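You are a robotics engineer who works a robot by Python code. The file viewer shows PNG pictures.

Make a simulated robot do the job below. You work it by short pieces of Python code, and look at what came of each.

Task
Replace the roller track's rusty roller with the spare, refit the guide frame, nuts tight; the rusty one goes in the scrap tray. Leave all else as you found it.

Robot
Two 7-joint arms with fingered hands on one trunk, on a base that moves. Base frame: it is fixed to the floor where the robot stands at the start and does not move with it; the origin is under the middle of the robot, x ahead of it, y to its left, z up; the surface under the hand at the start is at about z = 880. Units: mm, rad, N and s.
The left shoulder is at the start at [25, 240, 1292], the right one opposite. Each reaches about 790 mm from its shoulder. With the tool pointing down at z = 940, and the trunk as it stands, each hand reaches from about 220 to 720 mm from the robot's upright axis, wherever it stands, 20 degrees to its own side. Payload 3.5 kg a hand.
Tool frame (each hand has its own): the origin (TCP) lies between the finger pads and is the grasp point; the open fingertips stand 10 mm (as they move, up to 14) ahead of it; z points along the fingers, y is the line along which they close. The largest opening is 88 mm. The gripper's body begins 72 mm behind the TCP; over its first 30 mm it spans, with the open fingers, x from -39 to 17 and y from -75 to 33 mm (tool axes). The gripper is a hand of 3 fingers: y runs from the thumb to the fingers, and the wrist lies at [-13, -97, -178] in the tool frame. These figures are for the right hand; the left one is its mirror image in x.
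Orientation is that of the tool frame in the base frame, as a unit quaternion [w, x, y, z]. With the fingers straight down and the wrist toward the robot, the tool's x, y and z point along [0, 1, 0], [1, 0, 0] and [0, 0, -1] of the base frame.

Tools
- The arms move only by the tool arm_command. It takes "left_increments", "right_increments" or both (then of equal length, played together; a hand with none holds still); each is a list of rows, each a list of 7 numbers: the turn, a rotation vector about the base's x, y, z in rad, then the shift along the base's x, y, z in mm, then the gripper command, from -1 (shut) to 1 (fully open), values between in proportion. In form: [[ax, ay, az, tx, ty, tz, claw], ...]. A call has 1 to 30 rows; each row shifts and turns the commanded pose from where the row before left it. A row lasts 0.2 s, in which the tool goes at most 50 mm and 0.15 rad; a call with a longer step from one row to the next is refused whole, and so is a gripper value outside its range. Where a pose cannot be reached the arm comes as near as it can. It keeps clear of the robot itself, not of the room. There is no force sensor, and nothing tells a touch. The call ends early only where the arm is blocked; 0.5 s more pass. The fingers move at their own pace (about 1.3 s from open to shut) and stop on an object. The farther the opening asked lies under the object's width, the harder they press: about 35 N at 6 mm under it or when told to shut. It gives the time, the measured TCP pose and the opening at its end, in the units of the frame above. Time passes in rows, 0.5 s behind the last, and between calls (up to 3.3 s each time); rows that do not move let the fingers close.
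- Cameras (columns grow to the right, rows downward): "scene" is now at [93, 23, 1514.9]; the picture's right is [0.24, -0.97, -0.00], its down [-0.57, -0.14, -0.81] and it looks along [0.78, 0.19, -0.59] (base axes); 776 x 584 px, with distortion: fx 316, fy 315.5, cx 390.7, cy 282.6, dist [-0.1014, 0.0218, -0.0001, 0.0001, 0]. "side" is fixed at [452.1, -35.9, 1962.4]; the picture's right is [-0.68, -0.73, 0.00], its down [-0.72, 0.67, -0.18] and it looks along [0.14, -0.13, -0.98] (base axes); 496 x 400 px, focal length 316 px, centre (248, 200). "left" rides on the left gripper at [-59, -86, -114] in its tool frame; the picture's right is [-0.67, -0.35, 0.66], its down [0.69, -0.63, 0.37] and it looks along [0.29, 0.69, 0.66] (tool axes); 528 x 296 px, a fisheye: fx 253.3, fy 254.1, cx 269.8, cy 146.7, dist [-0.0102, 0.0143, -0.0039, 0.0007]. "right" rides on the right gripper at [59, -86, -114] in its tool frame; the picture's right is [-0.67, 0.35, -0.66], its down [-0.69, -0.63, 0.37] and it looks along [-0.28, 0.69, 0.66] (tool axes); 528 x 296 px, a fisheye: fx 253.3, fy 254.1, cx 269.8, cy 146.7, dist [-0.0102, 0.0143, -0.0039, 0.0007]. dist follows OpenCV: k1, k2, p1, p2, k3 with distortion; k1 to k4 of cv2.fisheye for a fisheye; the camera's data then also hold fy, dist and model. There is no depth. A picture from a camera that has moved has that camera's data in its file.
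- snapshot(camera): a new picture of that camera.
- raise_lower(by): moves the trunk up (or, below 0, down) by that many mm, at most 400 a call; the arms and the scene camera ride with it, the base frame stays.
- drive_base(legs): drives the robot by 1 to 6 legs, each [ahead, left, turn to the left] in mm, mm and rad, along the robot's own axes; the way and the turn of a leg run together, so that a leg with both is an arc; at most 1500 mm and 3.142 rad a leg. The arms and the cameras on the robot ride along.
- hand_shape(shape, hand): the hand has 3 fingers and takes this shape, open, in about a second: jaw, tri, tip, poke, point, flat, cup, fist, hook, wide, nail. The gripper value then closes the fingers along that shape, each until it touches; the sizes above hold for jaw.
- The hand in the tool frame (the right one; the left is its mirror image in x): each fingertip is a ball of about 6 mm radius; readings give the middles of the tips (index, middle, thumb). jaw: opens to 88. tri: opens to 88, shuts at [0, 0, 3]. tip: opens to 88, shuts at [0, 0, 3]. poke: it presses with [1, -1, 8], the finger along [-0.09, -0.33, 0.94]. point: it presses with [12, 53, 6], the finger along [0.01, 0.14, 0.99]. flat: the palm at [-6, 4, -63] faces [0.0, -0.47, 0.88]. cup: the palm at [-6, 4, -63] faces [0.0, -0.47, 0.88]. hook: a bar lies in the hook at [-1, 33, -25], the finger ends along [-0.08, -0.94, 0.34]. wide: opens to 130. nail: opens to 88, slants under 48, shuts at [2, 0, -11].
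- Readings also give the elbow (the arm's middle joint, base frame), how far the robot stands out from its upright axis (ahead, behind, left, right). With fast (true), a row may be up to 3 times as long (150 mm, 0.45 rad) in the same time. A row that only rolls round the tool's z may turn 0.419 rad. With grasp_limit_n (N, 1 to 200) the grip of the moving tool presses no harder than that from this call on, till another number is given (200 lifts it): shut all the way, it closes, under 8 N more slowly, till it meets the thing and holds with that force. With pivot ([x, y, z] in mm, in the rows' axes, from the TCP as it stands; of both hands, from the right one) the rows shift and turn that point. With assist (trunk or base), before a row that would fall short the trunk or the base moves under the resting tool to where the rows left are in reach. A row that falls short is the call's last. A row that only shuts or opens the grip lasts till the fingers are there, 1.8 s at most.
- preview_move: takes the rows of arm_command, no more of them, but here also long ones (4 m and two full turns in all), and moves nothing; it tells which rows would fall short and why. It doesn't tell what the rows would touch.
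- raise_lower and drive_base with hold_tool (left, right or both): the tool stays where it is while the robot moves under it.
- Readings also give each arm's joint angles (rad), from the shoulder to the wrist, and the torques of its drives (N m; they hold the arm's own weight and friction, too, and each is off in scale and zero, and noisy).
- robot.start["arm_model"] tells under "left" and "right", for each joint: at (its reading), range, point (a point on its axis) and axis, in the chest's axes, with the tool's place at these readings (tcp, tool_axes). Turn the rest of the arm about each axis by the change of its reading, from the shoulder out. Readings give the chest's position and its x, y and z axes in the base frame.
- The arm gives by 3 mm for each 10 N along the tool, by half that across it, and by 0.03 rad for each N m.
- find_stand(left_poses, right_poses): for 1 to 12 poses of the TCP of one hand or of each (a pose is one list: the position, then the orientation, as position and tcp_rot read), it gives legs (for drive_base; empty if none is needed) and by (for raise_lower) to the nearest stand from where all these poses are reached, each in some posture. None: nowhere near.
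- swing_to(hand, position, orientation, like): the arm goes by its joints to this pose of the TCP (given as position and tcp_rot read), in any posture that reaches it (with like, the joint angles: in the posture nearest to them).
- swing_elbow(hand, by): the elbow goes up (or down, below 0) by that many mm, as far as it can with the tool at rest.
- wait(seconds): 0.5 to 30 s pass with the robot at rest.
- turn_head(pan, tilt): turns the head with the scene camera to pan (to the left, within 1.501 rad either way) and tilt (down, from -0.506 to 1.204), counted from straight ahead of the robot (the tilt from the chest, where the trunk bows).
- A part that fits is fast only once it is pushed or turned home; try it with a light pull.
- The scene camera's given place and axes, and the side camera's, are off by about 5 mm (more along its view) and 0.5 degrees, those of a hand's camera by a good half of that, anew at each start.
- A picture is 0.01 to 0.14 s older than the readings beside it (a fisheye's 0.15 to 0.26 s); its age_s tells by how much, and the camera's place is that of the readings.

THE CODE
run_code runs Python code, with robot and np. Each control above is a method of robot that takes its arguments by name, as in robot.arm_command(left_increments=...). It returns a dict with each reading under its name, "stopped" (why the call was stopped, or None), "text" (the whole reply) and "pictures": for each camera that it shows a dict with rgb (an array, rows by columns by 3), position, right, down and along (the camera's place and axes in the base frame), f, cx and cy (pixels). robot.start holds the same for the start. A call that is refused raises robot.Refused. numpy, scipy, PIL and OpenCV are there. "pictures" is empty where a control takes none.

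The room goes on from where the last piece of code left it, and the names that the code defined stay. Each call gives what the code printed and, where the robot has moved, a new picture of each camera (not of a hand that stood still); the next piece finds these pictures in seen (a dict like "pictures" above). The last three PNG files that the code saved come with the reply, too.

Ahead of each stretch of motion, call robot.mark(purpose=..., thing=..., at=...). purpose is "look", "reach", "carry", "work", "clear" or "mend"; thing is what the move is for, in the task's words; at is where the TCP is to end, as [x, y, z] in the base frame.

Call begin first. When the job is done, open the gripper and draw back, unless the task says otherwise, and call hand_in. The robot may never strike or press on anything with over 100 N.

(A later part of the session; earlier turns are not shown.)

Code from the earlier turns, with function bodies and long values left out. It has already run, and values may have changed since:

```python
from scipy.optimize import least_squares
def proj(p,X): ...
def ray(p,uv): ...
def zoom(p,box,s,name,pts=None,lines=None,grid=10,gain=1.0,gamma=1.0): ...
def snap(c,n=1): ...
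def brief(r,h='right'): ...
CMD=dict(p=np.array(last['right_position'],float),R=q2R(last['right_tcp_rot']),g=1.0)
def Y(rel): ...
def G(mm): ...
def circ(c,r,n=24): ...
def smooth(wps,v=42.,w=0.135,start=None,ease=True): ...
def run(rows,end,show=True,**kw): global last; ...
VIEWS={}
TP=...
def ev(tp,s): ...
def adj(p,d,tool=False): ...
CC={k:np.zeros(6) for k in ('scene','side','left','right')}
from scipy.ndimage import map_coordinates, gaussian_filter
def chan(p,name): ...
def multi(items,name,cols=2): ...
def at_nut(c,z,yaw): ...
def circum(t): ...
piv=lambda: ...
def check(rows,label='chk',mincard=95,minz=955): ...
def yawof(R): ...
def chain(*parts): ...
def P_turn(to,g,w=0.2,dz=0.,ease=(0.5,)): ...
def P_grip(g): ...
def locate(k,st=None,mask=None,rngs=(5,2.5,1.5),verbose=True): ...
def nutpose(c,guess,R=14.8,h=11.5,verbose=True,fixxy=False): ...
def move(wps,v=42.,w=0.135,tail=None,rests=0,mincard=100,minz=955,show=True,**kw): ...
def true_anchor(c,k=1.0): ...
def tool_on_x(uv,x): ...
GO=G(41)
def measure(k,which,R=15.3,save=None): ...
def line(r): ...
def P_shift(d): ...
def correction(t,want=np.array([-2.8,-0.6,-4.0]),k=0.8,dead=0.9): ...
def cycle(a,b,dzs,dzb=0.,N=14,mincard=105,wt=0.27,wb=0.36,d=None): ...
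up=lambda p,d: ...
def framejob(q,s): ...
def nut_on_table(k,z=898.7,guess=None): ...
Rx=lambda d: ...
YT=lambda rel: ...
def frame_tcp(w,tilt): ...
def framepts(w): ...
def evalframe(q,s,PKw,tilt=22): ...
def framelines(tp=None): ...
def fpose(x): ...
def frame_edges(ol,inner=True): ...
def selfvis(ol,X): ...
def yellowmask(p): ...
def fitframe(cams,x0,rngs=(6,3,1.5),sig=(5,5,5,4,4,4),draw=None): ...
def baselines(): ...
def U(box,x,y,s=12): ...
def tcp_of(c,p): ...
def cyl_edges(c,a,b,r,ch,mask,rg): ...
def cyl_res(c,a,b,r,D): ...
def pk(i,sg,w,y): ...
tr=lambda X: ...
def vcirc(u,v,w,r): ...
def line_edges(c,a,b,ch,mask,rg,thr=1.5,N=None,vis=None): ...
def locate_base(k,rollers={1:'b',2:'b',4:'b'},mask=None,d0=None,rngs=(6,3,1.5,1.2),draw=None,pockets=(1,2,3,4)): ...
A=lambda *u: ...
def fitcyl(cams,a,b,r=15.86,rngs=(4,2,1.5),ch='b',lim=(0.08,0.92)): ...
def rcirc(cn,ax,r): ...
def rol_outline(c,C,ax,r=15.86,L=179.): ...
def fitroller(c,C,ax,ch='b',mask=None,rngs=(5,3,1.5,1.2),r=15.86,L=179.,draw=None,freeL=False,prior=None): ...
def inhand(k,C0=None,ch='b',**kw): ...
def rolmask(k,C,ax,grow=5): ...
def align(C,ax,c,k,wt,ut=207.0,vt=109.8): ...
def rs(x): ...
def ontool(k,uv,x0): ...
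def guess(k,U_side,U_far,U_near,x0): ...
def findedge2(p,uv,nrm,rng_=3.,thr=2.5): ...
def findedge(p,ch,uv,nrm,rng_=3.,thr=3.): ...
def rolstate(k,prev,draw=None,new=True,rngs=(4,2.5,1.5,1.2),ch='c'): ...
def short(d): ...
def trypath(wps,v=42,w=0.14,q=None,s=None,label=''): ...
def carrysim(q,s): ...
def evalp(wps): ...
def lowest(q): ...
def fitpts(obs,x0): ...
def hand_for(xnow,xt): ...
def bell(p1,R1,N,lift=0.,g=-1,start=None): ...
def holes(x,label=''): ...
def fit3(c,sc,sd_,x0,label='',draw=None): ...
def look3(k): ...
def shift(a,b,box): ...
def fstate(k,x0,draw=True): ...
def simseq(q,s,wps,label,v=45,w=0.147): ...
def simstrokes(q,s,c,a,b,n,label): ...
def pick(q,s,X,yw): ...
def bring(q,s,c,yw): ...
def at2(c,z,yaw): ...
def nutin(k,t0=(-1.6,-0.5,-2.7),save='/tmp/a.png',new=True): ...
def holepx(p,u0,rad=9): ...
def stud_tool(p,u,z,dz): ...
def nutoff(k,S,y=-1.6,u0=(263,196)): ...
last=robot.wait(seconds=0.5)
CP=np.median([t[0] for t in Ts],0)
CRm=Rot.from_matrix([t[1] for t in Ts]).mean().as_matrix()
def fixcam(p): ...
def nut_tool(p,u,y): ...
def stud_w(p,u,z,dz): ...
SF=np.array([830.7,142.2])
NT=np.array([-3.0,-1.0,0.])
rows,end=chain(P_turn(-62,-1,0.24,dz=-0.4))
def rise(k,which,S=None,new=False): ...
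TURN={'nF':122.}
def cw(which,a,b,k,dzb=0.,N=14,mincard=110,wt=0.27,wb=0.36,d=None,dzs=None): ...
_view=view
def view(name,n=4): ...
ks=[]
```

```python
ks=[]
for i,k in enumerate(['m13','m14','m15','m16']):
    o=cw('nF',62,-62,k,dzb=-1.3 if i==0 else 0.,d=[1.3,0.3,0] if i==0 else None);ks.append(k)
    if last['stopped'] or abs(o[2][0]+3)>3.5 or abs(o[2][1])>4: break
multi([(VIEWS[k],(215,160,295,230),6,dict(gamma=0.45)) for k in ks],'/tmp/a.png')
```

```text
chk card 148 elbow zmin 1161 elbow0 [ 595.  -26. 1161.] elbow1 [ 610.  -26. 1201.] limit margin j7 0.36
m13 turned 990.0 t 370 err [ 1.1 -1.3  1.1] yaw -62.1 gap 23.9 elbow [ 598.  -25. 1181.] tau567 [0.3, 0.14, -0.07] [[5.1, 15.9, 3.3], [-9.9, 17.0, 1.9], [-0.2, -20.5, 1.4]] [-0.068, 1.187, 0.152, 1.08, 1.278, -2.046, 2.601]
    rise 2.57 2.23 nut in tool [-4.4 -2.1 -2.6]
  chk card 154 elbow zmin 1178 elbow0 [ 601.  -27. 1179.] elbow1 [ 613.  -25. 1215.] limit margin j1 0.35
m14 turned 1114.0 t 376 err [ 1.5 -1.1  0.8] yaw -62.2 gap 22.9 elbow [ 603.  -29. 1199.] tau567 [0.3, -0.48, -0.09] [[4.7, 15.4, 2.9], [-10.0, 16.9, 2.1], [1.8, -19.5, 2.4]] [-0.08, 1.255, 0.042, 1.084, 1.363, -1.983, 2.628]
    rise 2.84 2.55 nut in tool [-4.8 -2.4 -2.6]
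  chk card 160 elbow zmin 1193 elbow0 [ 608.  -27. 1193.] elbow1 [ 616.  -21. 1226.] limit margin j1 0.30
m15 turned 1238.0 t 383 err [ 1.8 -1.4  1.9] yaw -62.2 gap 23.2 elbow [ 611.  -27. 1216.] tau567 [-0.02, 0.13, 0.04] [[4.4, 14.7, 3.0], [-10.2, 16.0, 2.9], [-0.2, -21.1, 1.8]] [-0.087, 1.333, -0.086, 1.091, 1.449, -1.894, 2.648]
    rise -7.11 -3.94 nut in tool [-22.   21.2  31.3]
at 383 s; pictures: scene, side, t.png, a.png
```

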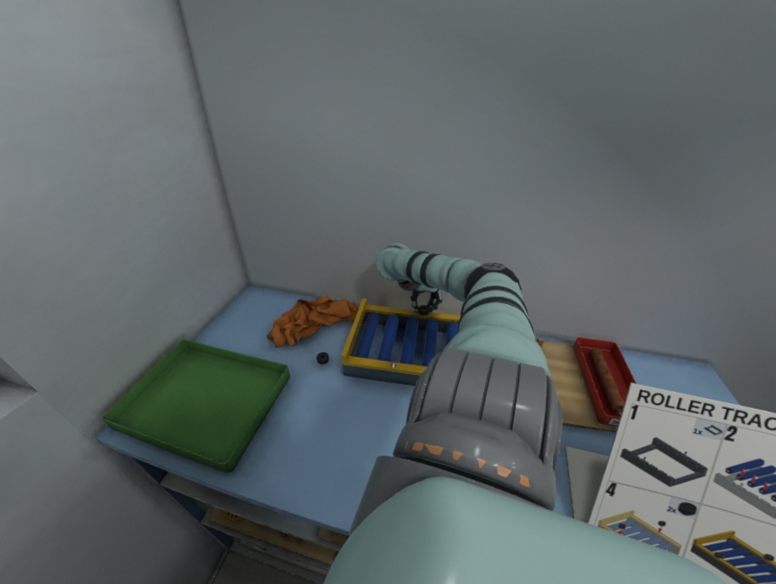

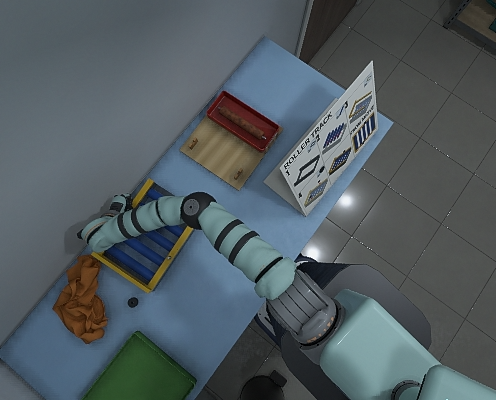

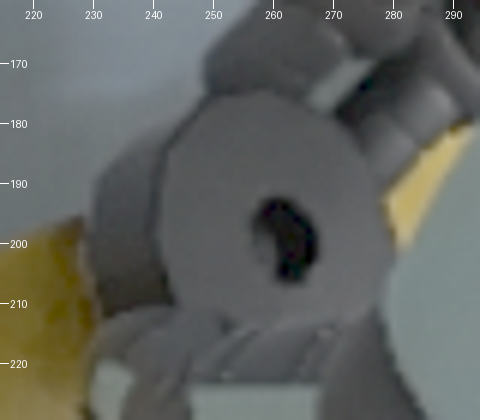

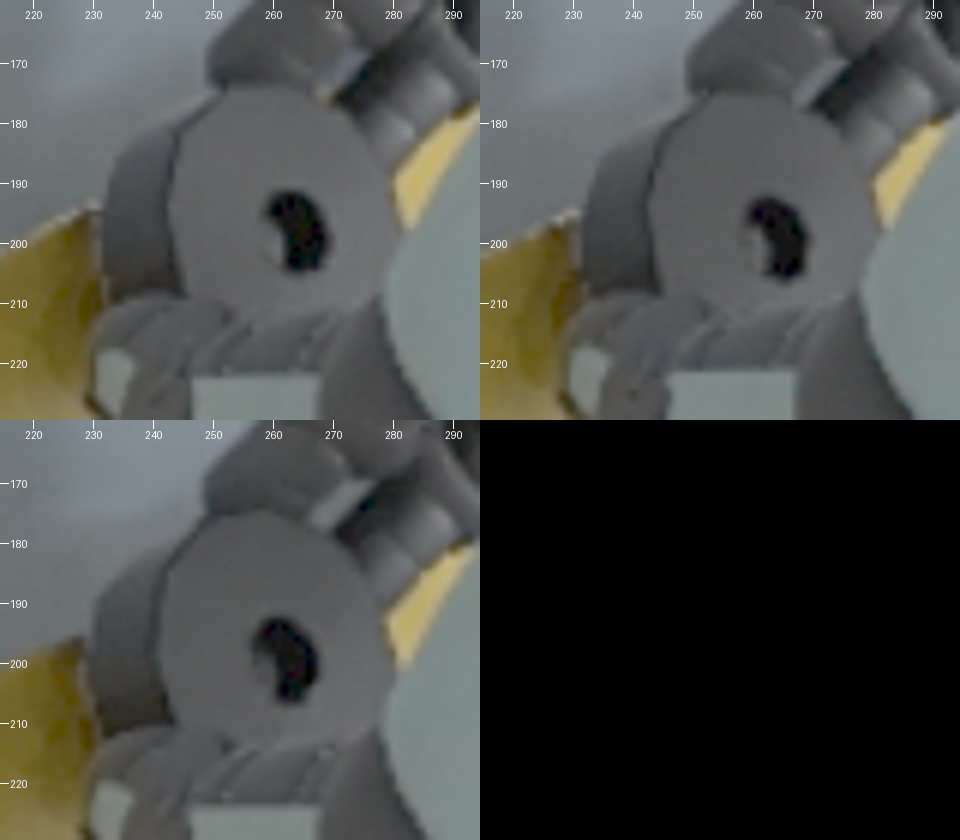

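```python
def rimfit(p,t0,R=15.3,draw=None):
    """nut top in the tool frame from the knob's outline and the far rim of its bore; also the dark share of the bore"""
    c=fixcam(p);t=np.array(t0,float);W=lambda t:p['tcp']+p['R']@t
    for rg in(3,2,1.5):
        X=W(t);obs=[]
        for rad,n in((R,72),(4.15,28)):
            a=np.linspace(0,2*np.pi,n,endpoint=False);D=np.stack([np.cos(a),np.sin(a),0*a],1);uv=proj(c,X+rad*D);tg=np.roll(uv,-1,0)-np.roll(uv,1,0);nr=np.stack([tg[:,1],-tg[:,0]],1);nr/=np.linalg.norm(nr,axis=1)[:,None];u0=proj(c,X)[0]
            ok=(uv[:,1]<u0[1]+9) if rad>5 else ((uv-u0)@np.array([0.95,-0.3])>-0.5)
            if rad>5: q,ok2=findedge(c,'l',uv[ok],nr[ok],rg,thr=1.0)
            else:
                im=chan(c,'l');s=np.arange(-rg-.5,rg+.51,.1);Qp=uv[ok][:,None]+nr[ok][:,None]*s[None,:,None];val=map_coordinates(im,[Qp[...,1],Qp[...,0]],order=3)
                sg=np.sign(((uv[ok]-u0)*nr[ok]).sum(1))[:,None];g_=sg*(val[:,10:]-val[:,:-10]);i=g_.argmax(1);q=uv[ok]+nr[ok]*s[5:-5][i][:,None];ok2=(g_.max(1)>3)&(i>0)&(i<g_.shape[1]-1)
            obs.append((rad,np.array([ray(c,u) for u in q[ok2]]),0.35 if rad>5 else 0.2))
        def res(t_):
            X=W(t_);o=c['position'];r=[]
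            for rad,Dd,sg in obs:
                tt=(X[2]-o[2])/Dd[:,2];r.append((np.linalg.norm(o+Dd*tt[:,None]-X,axis=1)-rad)/sg)
            return np.r_[np.concatenate(r),(t_-np.array(t0))/np.array([4,0.6,4])]
        t=least_squares(res,t,loss='cauchy').x
    X=W(t);gx,gy=np.meshgrid(np.arange(-6.5,6.6,.2),np.arange(-6.5,6.6,.2));rr=np.hypot(gx,gy);uv=proj(c,X+np.stack([gx.ravel(),gy.ravel(),0*gx.ravel()],1))
    val=map_coordinates(p['rgb'].astype(float).mean(2),[uv[:,1],uv[:,0]],order=1).reshape(gx.shape);top=np.median(val[(rr>5.5)&(rr<6.5)])
    dark=(np.clip((top*0.6-val)/(top*0.2)+0.5,0,1)*(rr<5.3)).sum()*0.04/(np.pi*4.15**2)
    return t,dark
for k in ['f0','f1','f2','f3','f41','f53','f63','m7','m9','m11','m12','m13','m14','m15']:
    p=VIEWS[k]
    if k=='f0': continue
    u=holepx(p,(263,196));t0=nut_tool(p,u,circum(p['tips'])[0][1]-0.3)
    t,dk=rimfit(p,t0);print(k,'yaw %.0f'%yawof(p['R']),t.round(1),'top z %.1f'%(p['tcp']+p['R']@t)[2],'xy',(p['tcp']+p['R']@t)[:2].round(1),'dark %.2f'%dk)
```

```text
f1 yaw -61 [-2.8 -0.6 -4.9] top z 953.7 xy [829.9 142.7] dark 0.89
f2 yaw 62 [-3.9 -0.2 -3.4] top z 954.7 xy [830.9 142.2] dark 1.04
f3 yaw -62 [-1.4 -0.3 -3.3] top z 952.5 xy [830.1 143.9] dark 0.91
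f41 yaw -61 [-2.9  0.8 -4.3] top z 954.8 xy [829.8 142.8] dark 1.17
f53 yaw -61 [-3.   0.6 -6.1] top z 956.1 xy [829.1 142.6] dark 1.16
f63 yaw -61 [-3.3 -0.8 -7.5] top z 957.6 xy [829.6 143.4] dark 1.17
m7 yaw -62 [-4.3 -1.1 -4.2] top z 956.0 xy [830.9 141.5] dark 1.20
m9 yaw -62 [-4.4 -1.4 -2.3] top z 956.6 xy [830.4 142.3] dark 1.17
m11 yaw -62 [-5.1 -2.2 -2.2] top z 956.2 xy [829.1 143.3] dark 1.07
m12 yaw -62 [-4.8 -0.9 -0.6] top z 954.7 xy [829.6 142.4] dark 1.18
m13 yaw -62 [-4.8 -1.7 -2. ] top z 954.3 xy [829.2 142.1] dark 1.04
m14 yaw -62 [-5.2 -2.5 -2.1] top z 953.7 xy [828.8 142.6] dark 0.99
m15 yaw -62 [-4.7 -2.3 -0.7] top z 952.8 xy [829.6 142.5] dark 1.10
at 383 s; pictures: none, as the robot has not moved
```

```python
def rise(k,which,S=None,new=False):
    p=view(k,5) if new else VIEWS[k];u=holepx(p,(263,197));t,dk=rimfit(p,nut_tool(p,u,circum(p['tips'])[0][1]-0.3))
    return (p['tcp']+p['R']@t)[2]-952.4,dk,t.round(1)
NTn=np.array([-1.7,0.4,0]);d=CMD['R']@(NT-NTn);NT=NTn
ks=[]
for i,k in enumerate(['m16','m17']):
    o=cw('nF',62,-62,k,dzb=-2.2 if i==0 else 0.,d=d if i==0 else None,N=16);ks.append(k)
    if last['stopped']: break
multi([(VIEWS[k],(215,160,295,230),6,dict(gamma=0.45)) for k in ['f1','m15']+ks],'/tmp/a.png')
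```

```text
chk card 164 elbow zmin 1209 elbow0 [ 612.  -28. 1213.] elbow1 [ 617.  -20. 1239.] limit margin j1 0.30
m16 turned 1362.0 t 389 err [ 1.4 -0.4  2.6] yaw -62.1 gap 23.2 elbow [ 611.  -25. 1217.] tau567 [-0.37, 0.13, 0.09] [[5.5, 17.1, 2.9], [-10.2, 17.8, 4.1], [-0.1, -18.9, 2.2]] [-0.082, 1.342, -0.119, 1.089, 1.466, -1.874, 2.648]
    rise 0.86 1.16 nut in tool [-2.8 -0.5 -3. ]
  chk card 167 elbow zmin 1212 elbow0 [ 612.  -25. 1216.] elbow1 [ 617.  -16. 1243.] limit margin j1 0.32
m17 turned 1486.0 t 396 err [ 1.7 -0.1  3.1] yaw -62.4 gap 23.1 elbow [ 610.  -24. 1218.] tau567 [0.3, -0.06, -0.04] [[4.1, 17.2, 2.4], [-9.1, 19.3, 3.5], [-0.1, -18.9, 2.2]] [-0.079, 1.367, -0.15, 1.094, 1.497, -1.868, 2.66]
    rise 0.43 0.85 nut in tool [-3.7 -0.4 -2.4]
at 396 s; pictures: scene, side, t.png, a.png
```

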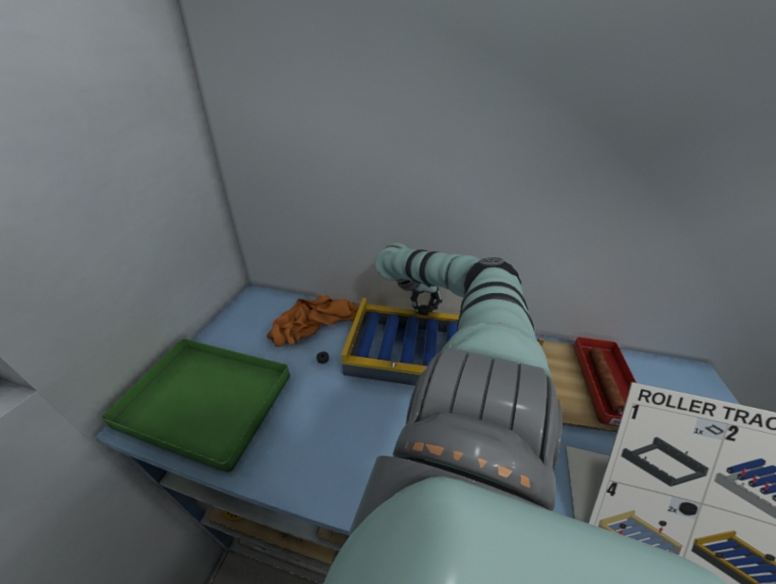

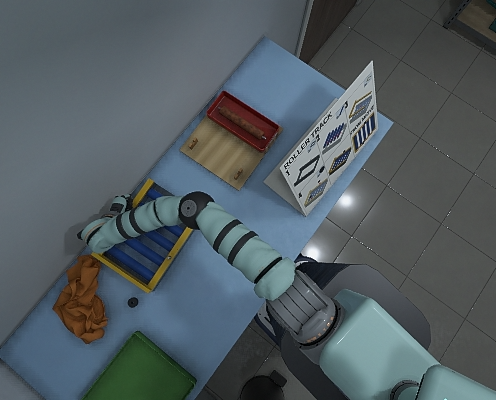

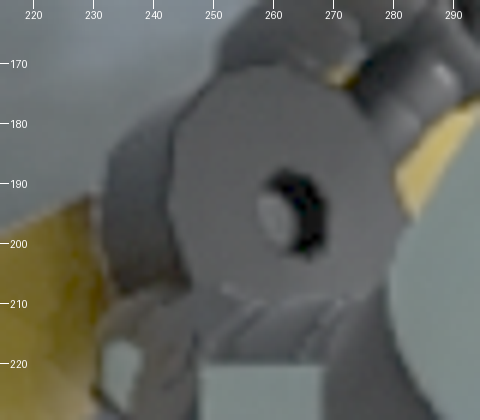

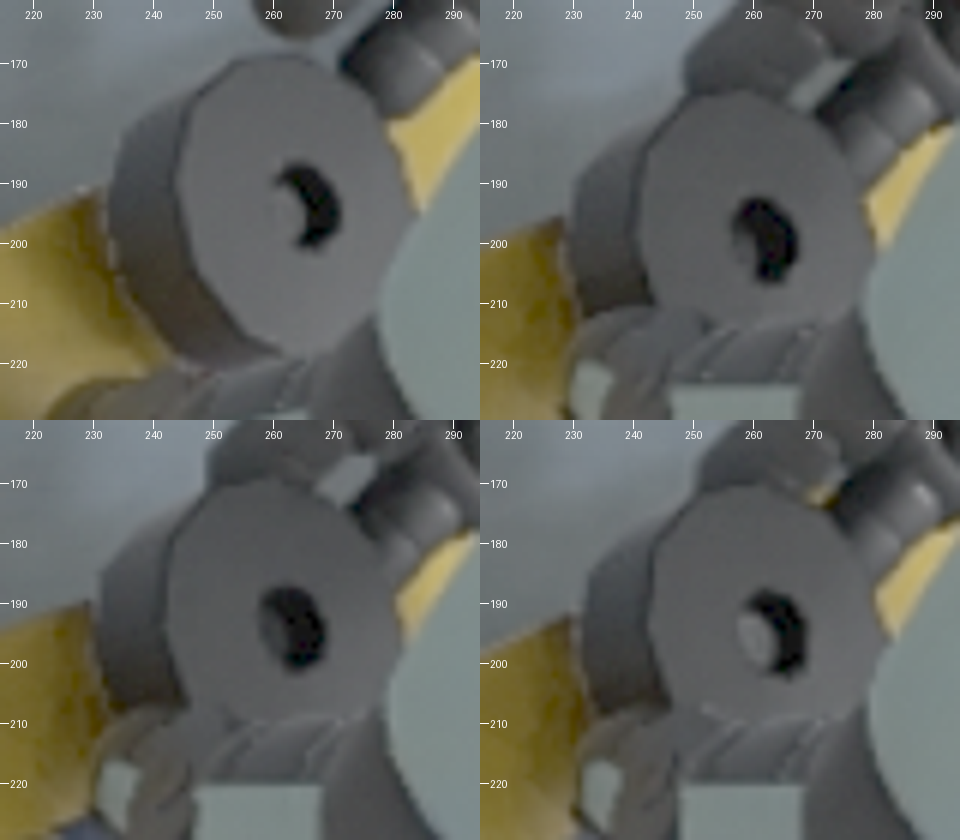

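```python
def phase(p,t,Rr=15.3,plot=None):
    c=fixcam(p);X=p['tcp']+p['R']@t;a=np.radians(np.arange(0,360,2.));D=np.stack([np.cos(a),np.sin(a),0*a],1);u0=proj(c,X)[0];out=[]
    for hz,sel in((0,lambda uv:(uv[:,1]<u0[1]+11)),(-11.5,lambda uv:(uv[:,1]<u0[1]+12)&(uv[:,0]<u0[0]-22))):
        Xc=X+[0,0,hz];uv=proj(c,Xc+Rr*D);tg=np.roll(uv,-1,0)-np.roll(uv,1,0);nr=np.stack([tg[:,1],-tg[:,0]],1);nr/=np.linalg.norm(nr,axis=1)[:,None];ok=sel(uv)
        if ok.sum()<8: continue
        q,ok2=findedge(c,'l',uv[ok],nr[ok],1.8,thr=1.0);P=np.array([onz_(c,u,Xc[2]) for u in q[ok2]])-Xc
        out.append((np.arctan2(P[:,1],P[:,0]),np.hypot(P[:,0],P[:,1])))
    best=[]
    for ph in np.arange(0,30,0.5):
        cost=0
        for th,r in out:
            m_=np.cos(np.pi/12)/np.cos((th-np.radians(ph))%(np.pi/6)-np.pi/12)*Rr;A=np.stack([np.ones_like(th),np.cos(th),np.sin(th)]+([np.cos(2*th),np.sin(2*th)] if len(th)>50 else []),1);w=np.ones_like(th)
            for it in range(4): co=np.linalg.lstsq(A*w[:,None],(r-m_)*w,rcond=None)[0];e=r-m_-A@co;w=1/np.sqrt(1+(e/0.2)**2)
            cost+=np.log1p((e/0.2)**2).sum()
        best.append(cost)
    best=np.array(best);return best.argmin()*0.5,round(best.min()/best.max(),2)
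def onz_(c,u,z):
    d=ray(c,u);o=c['position'];return o+d*(z-o[2])/d[2]
for k in ['f1','m6','m7','m8','m9','m10','m11','m12','m13','m14','m15','m16','m17']:
    p=VIEWS[k];t=rise(k,'nF')[2];print(k,phase(p,t))
```

```text
f1 (np.float64(13.0), np.float64(0.56))
m6 (np.float64(15.0), np.float64(0.73))
m7 (np.float64(13.5), np.float64(0.63))
m8 (np.float64(9.0), np.float64(0.69))
m9 (np.float64(9.5), np.float64(0.6))
m10 (np.float64(5.5), np.float64(0.58))
m11 (np.float64(8.5), np.float64(0.64))
m12 (np.float64(7.5), np.float64(0.59))
m13 (np.float64(12.0), np.float64(0.72))
m14 (np.float64(9.5), np.float64(0.7))
m15 (np.float64(19.0), np.float64(0.75))
m16 (np.float64(21.0), np.float64(0.65))
m17 (np.float64(19.0), np.float64(0.75))
at 396 s; pictures: none, as the robot has not moved
```

```python
def part(which,b,k,N,pre=None,wt=0.2,mincard=110):
    a=yawof(CMD['R']) if pre is None else pre
    parts=([P_grip(GO),P_turn(pre,GO,0.36),P_grip(-1)] if pre is not None else [])+[P_turn(b,-1,wt,dz=-1.25*(a-b)/360*0.6)]
    rows,end=chain(*parts);check(rows,mincard=mincard,label='  chk');r=run(rows,end,show=False,pivot=piv(),grasp_limit_n=N);TURN[which]+=a-b
    o=rise(k,which,new=True);ph=phase(VIEWS[k],o[2]);yw=yawof(VIEWS[k]['R'])
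    print(k,'turned %.0f'%TURN[which],line(r),r['right_fingertips'],'\n     lag %.2f'%(yw-b),'rise %.1f dark %.2f'%o[:2],o[2],'phase world',ph,'in hand %.1f'%((ph[0]-yw)%30));return o
ks=['m18a','m18b','m18c']
part('nF',22,ks[0],24,pre=62);part('nF',-20,ks[1],24);part('nF',-62,ks[2],24)
multi([(VIEWS[k],(215,160,295,230),6,dict(gamma=0.45)) for k in ['m17']+ks],'/tmp/a.png')
```

```text
chk card 164 elbow zmin 1211 elbow0 [ 614.  -25. 1218.] elbow1 [ 619.  -80. 1323.] limit margin j1 0.27
m18a turned 1526 t 401 err [2.  0.4 2. ] yaw 21.9 gap 19.4 elbow [ 618. -100. 1308.] tau567 [-0.13, -0.43, -0.06] [[4.1, 16.0, 3.3], [-9.7, 16.6, 4.7], [0.1, -19.4, 1.8]] 
     lag -0.15 rise -1.0 dark 0.77 [-2.8 -1.6 -2.2] phase world (np.float64(13.5), np.float64(0.76)) in hand 21.6
  chk card 225 elbow zmin 1271 elbow0 [ 619. -105. 1300.] elbow1 [ 621.  -83. 1272.] limit margin j1 0.34
m18b turned 1568 t 403 err [2.7 0.2 3.5] yaw -20.1 gap 18.8 elbow [ 619.  -79. 1270.] tau567 [0.17, -0.5, 0.07] [[4.2, 15.4, 2.2], [-9.7, 16.6, 4.7], [-3.5, -20.3, 1.7]] 
     lag -0.05 rise 1.2 dark 0.82 [-4.3 -1.9 -3. ] phase world (np.float64(11.5), np.float64(0.76)) in hand 1.6
  chk card 232 elbow zmin 1225 elbow0 [ 621.  -77. 1266.] elbow1 [ 615.  -23. 1226.] limit margin j7 0.34
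Traceback (most recent call last):
  File "code155", line 5, in part
    o=rise(k,which,new=True);ph=phase(VIEWS[k],o[2]);yw=yawof(VIEWS[k]['R'])
  File "code153", line 2, in rise
    p=view(k,5) if new else VIEWS[k];u=holepx(p,(263,197));t,dk=rimfit(p,nut_tool(p,u,circum(p['tips'])[0][1]-0.3))
                                                                ~~~~~~^^^^^^^^^^^^^^^^^^^^^^^^^^^^^^^^^^^^^^^^^^^^^
  File "code152", line 19, in rimfit
    t=least_squares(res,t,loss='cauchy').x
      ~~~~~~~~~~~~~^^^^^^^^^^^^^^^^^^^^^
  File "code152", line 17, in res
    tt=(X[2]-o[2])/Dd[:,2];r.append((np.linalg.norm(o+Dd*tt[:,None]-X,axis=1)-rad)/sg)
                   ~~^^^^^
IndexError: too many indices for array: array is 1-dimensional, but 2 were indexed
at 404 s; pictures: scene, right, side
```

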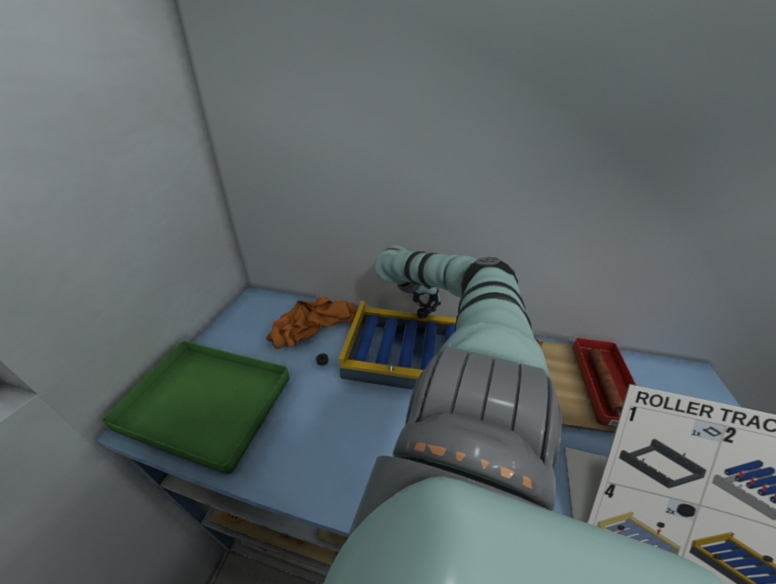

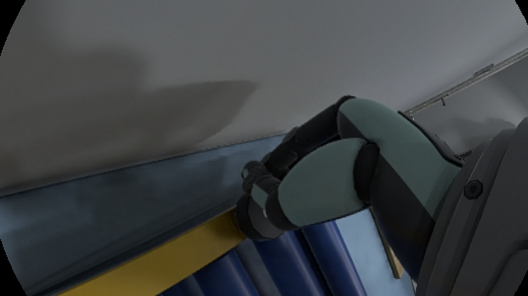

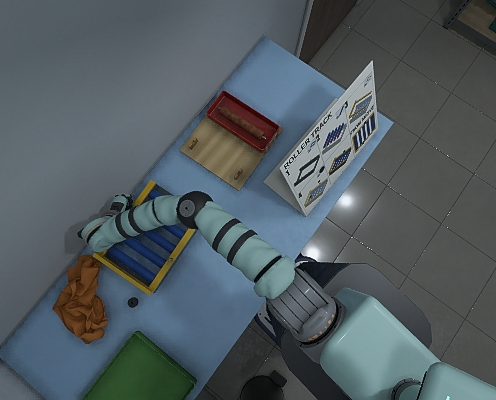

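```python
brief(last);print(CMD,np.array(last['right_position'])-CMD['p'])
p=VIEWS['m18c'];sc=adj(snap('scene',4),CC['scene']);sd_=adj(snap('side',4),CC['side'])
multi([(VIEWS[k],(200,140,320,260),5,dict(gamma=0.45)) for k in ['m17','m18a','m18b','m18c']],'/tmp/a.png')
xt=fitframe([(sc,None,1),(sd_,None,1)],[0,0,0,0,0,-1.5],rngs=(2.5,2.5,2.5,2,1.5),draw=(1,(80,170,220,310),7,'/tmp/b.png'))[0];holes(xt,'track now')
zoom(sc,(330,240,490,395),7,'/tmp/c.png',gamma=0.7)
```

```text
t 404.2 stopped None pos [835.6, 141.2, 948.3] gap 12.7
 yaw(rel) -62.57 z axis [ 0.005 -0.007 -1.   ] elbow [610.7, -20.9, 1228.2]
 q [-0.056, 1.37, -0.204, 1.075, 1.501, -1.843, 2.656] tau [6.58, 14.31, 6.44, 2.29, 1.08, 0.49, -0.16]
 tips [[5.1, 4.5, 1.5], [-8.8, 11.3, 1.7], [11.0, 3.9, -5.6]] base [76.7, -73.2, 1.604] chest [83.9, -94.9, 1293.1]
{'p': array([830.891, 145.493, 947.006]), 'R': array([[ 0.74 ,  0.673,  0.   ],
       [ 0.673, -0.74 ,  0.   ],
       [ 0.   ,  0.   , -1.   ]]), 'g': -1} [ 4.709 -4.293  1.294]
track now [-1.17 -9.01  0.45 -0.23 -0.08  0.12] near hole-stud [-0.9 -8.8  1. ] far [-1.4 -8.7  0.3]
at 405 s; pictures: a.png, b.png, c.png
```

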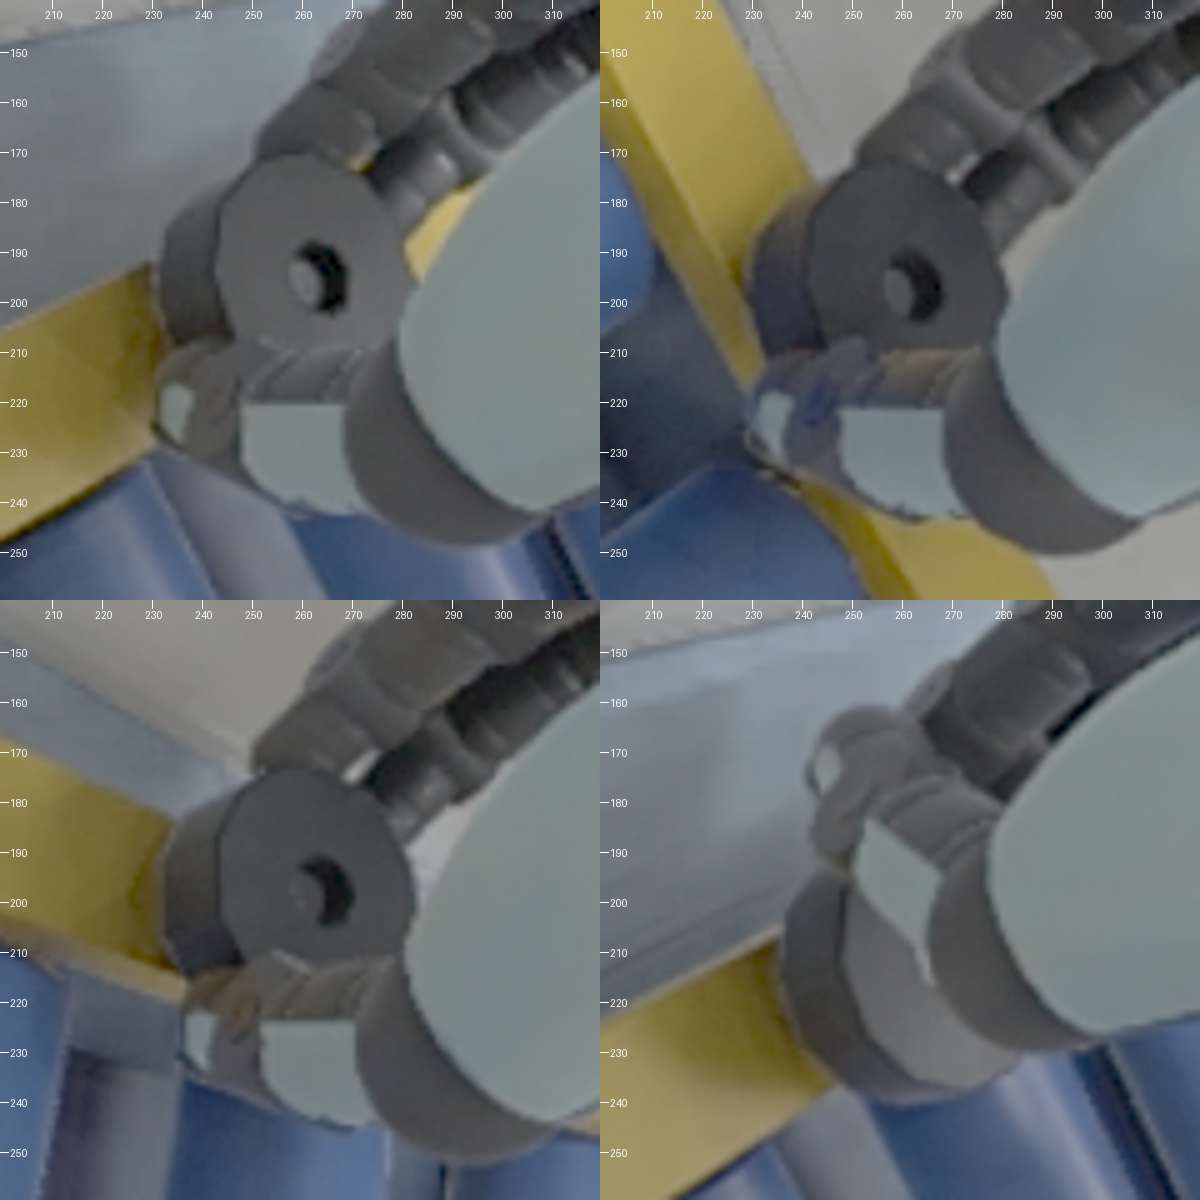

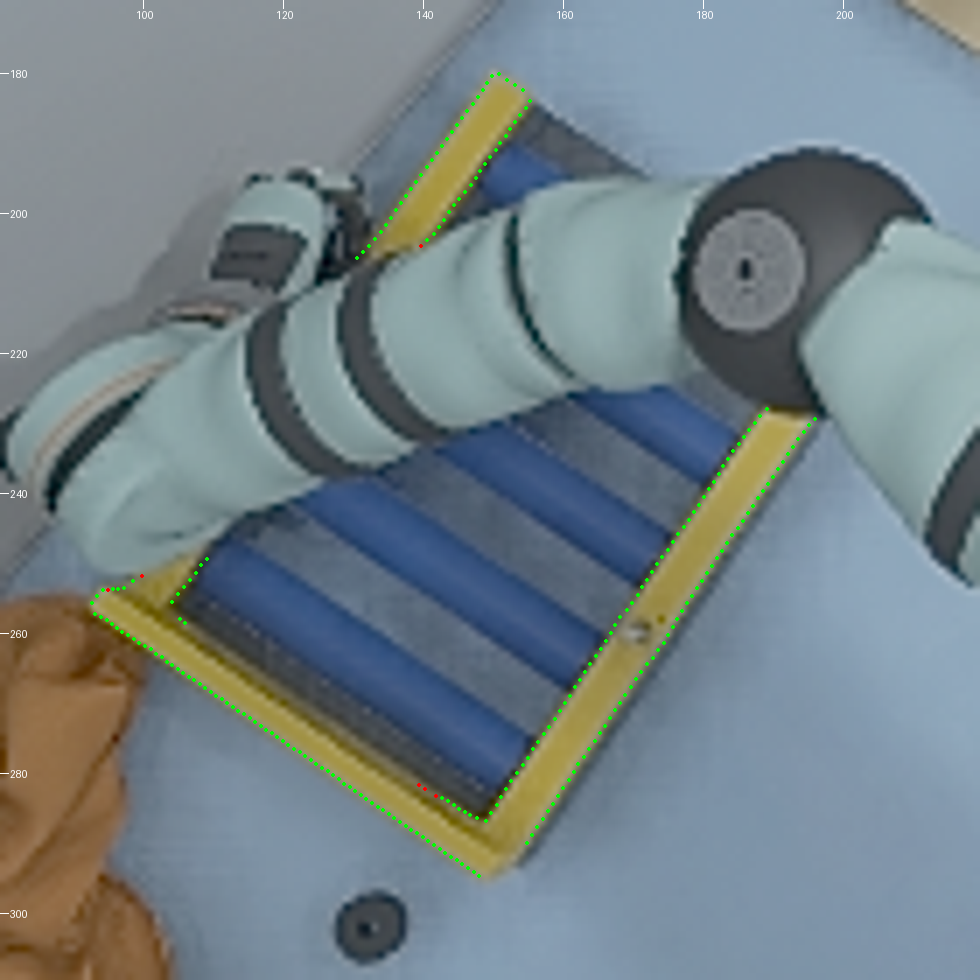

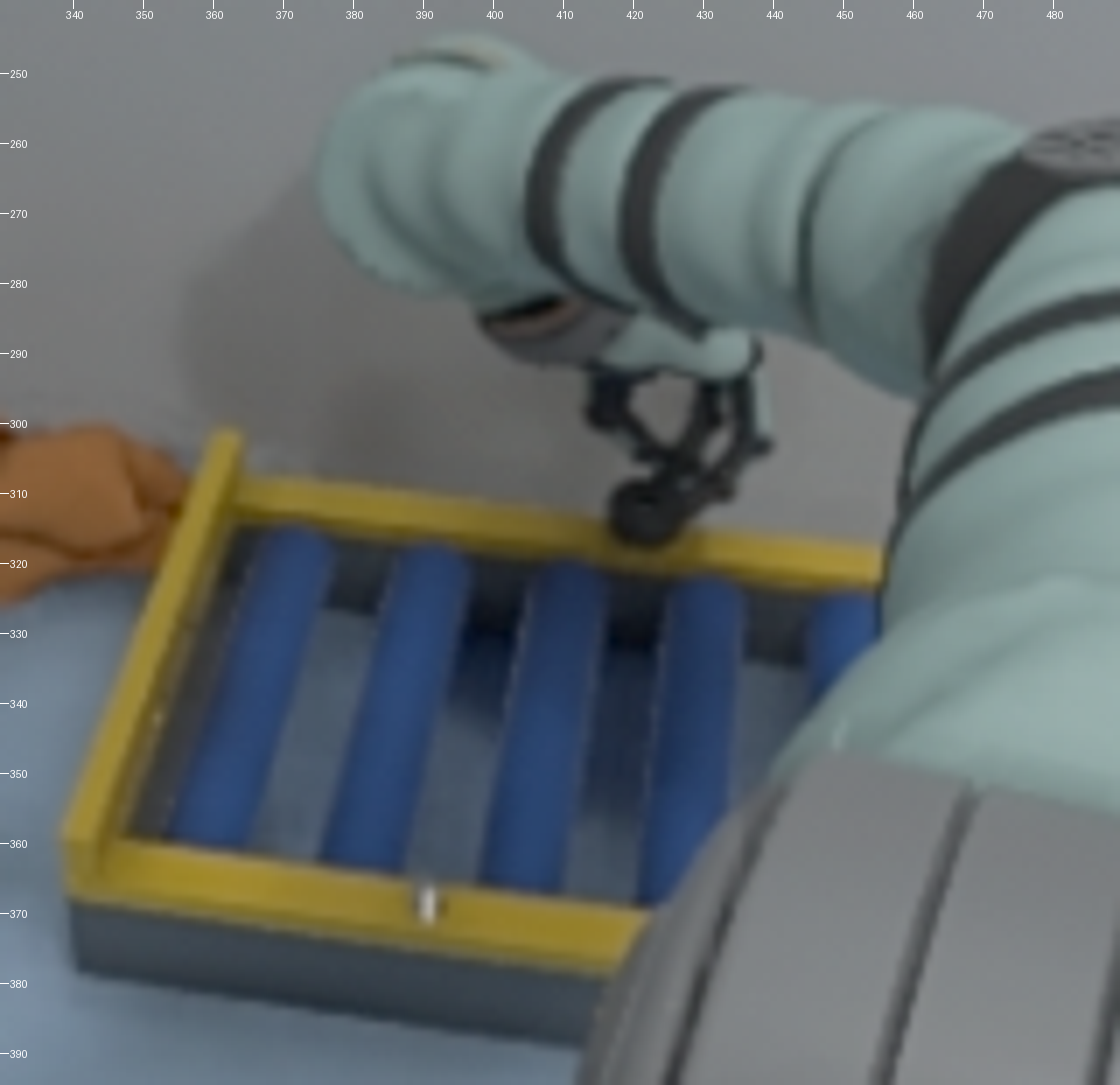

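```python
SFn=np.array([820.4,143.2])
robot.mark(purpose='mend',thing='nut on the far stud',at=[float(x) for x in at_nut(SFn,949,-30)])
rows=[[0,0,0,0,0,4,G(22)],[0,0,0,-1,0,8,G(41)],[0,0,0,-2,0,4,G(41)]]
e1=dict(p=CMD['p']+[-3,0,16],R=CMD['R'],g=G(41))
r2,e2=smooth([(at_nut(SFn,962,-28)+[-1.5,0.5,0],Y(-28),GO)],v=10,w=0.147,start=e1)
check(rows+r2);run(rows+r2,e2)
last=robot.wait(seconds=0.5)
p=view('m19',6);c=fixcam(p)
X=nutpose(c,np.r_[SFn,952.6],R=15.3);t=p['R'].T@(X-p['tcp']);print(X,t)
t2,dk=rimfit(p,t);print(t2,dk,p['tcp']+p['R']@t2,phase(p,t2))
zoom(c,(190,150,300,250),9,'/tmp/a.png',gamma=0.45,lines=[circ(p['tcp']+p['R']@t2,15.3)])
```

```text
chk card 236 elbow zmin 1226 elbow0 [ 618.  -24. 1226.] elbow1 [ 625.  -80. 1277.] limit margin j7 0.31
t 407.0 stopped None pos [820.6, 144.9, 964.6] gap 40.8
 yaw(rel) -28.2 z axis [ 0.007 -0.002 -1.   ] elbow [618.7, -77.3, 1280.5]
 q [-0.532, 1.511, 0.028, 1.433, 1.293, -1.356, 2.231] tau [1.22, 12.03, 5.8, -1.66, -0.27, -0.05, -0.03]
 tips [[4.9, 26.3, 4.2], [-10.4, 25.8, 3.6], [-0.3, -27.4, 1.6]] base [76.6, -73.0, 1.604] chest [79.2, -94.7, 1291.2]
 cmd [818.914 145.446 962.   ] err [ 1.686 -0.546  2.6  ] [-0.129 -0.393 -0.198]
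[820.358 143.647 951.907] [-1.25  -0.197 12.39 ]
[-1.369 -0.246 12.306] 0.8076486440793865 [820.281 143.543 951.99 ] (np.float64(22.5), np.float64(0.49))
at 408 s; pictures: scene, right, side, a.png
```

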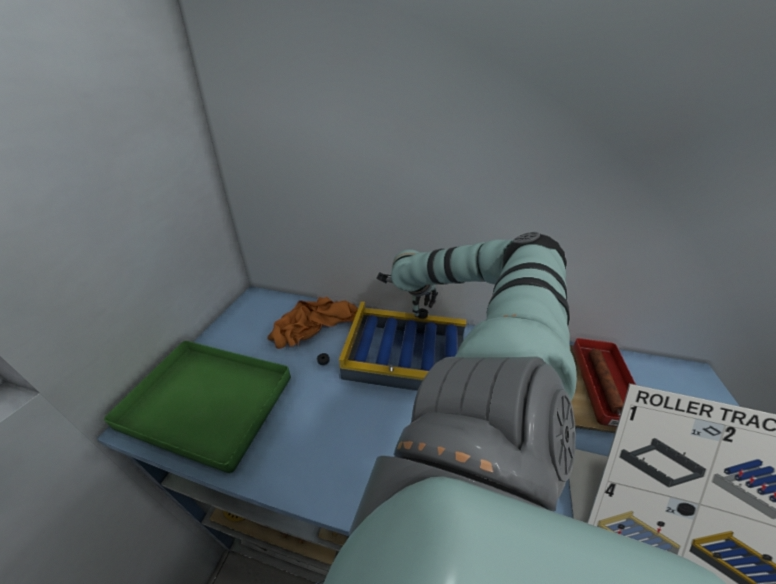

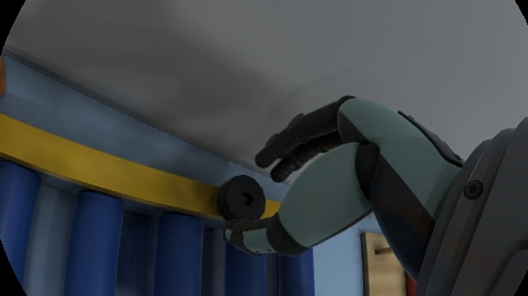

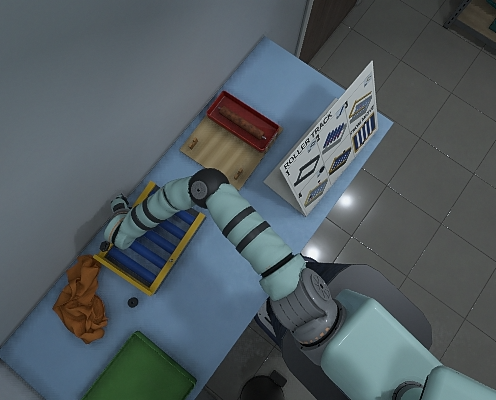

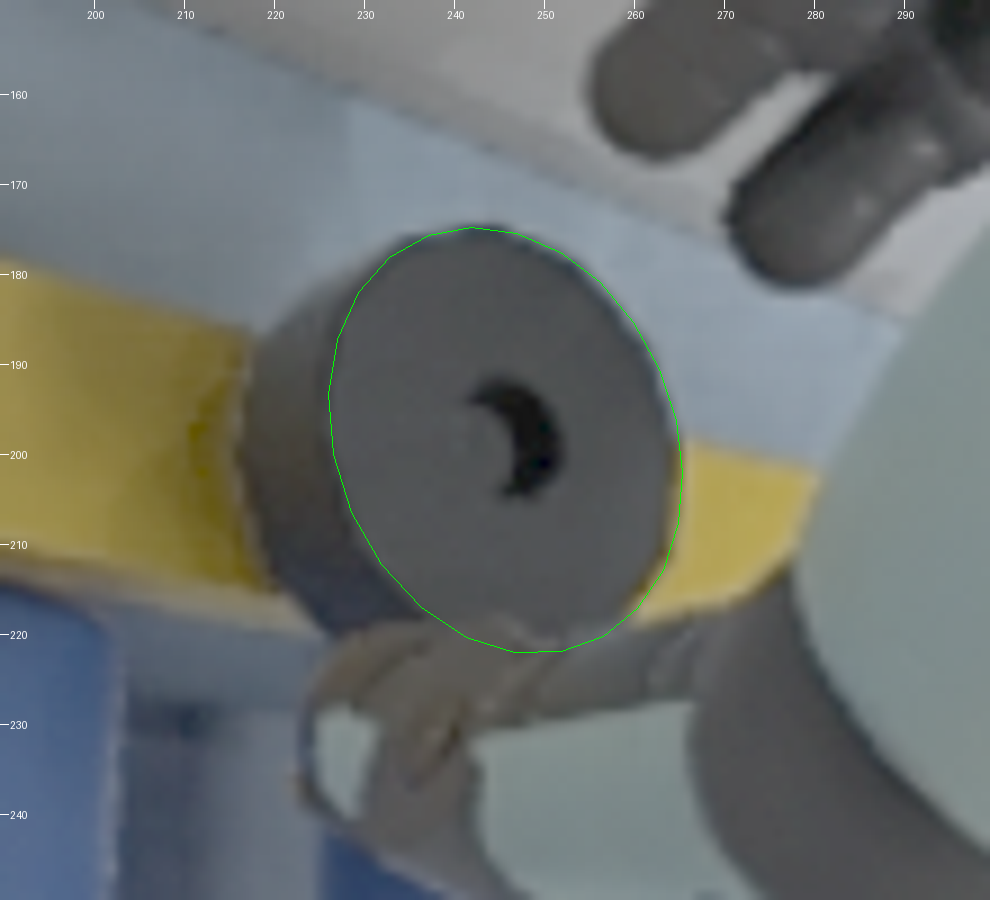

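```python
d=p['R']@(t2-np.array([-1.8,-0.5,-3.3]));print(d)
robot.mark(purpose='work',thing='nut on the far stud',at=[float(x) for x in p['tcp']+d])
move([(CMD['p']+d,None,GO)],v=9,show=False)
NT=np.array([-1.8,-0.5,0.])
run(*chain(P_grip(-1)),grasp_limit_n=30)
o=rise('m20a','nF',new=True);print(o,phase(VIEWS['m20a'],o[2]))
o=part('nF',-50,'m20b',30,wt=0.12)
multi([(VIEWS[k],(215,160,295,230),7,dict(gamma=0.45)) for k in ['m20a','m20b']],'/tmp/a.png')
```

```text
[  0.42    0.369 -15.604]
chk card 230 elbow zmin 1261 elbow0 [ 620.  -78. 1272.] elbow1 [ 620.  -77. 1262.] limit margin j1 0.64
t 409.9 stopped None pos [820.6, 145.5, 948.8] gap 19.7
 yaw(rel) -28.52 z axis [ 0.006  0.002 -1.   ] elbow [616.9, -75.2, 1261.2]
 q [-0.466, 1.47, -0.026, 1.401, 1.255, -1.356, 2.227] tau [1.11, 12.28, 5.38, -1.26, -0.12, -0.37, -0.06]
 tips [[5.7, 17.3, 2.4], [-9.9, 18.0, 2.9], [1.0, -17.9, 1.9]] base [76.6, -73.1, 1.604] chest [79.7, -94.6, 1291.2]
 cmd [819.334 145.816 946.396] err [ 1.266 -0.316  2.404] [ 0.122 -0.341 -0.52 ]
(np.float64(-0.8400084168511057), np.float64(0.8282745909849301), array([-1.9, -0.1, -2.8])) (np.float64(20.5), np.float64(0.65))
  chk card 231 elbow zmin 1237 elbow0 [ 620.  -73. 1259.] elbow1 [ 618.  -47. 1238.] limit margin j7 0.45
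m20b turned 1632 t 411 err [2.2 2.7 2. ] yaw -49.9 gap 18.1 elbow [ 615.  -49. 1241.] tau567 [0.84, -0.92, -0.04] [[6.2, 14.4, 3.2], [-10.0, 19.6, 3.1], [-7.5, -17.4, 1.5]] 
     lag 0.06 rise -1.8 dark 0.85 [-5.7  0.8 -2.4] phase world (np.float64(21.0), np.float64(0.62)) in hand 10.9
at 411 s; pictures: scene, right, side, t.png, a.png
```

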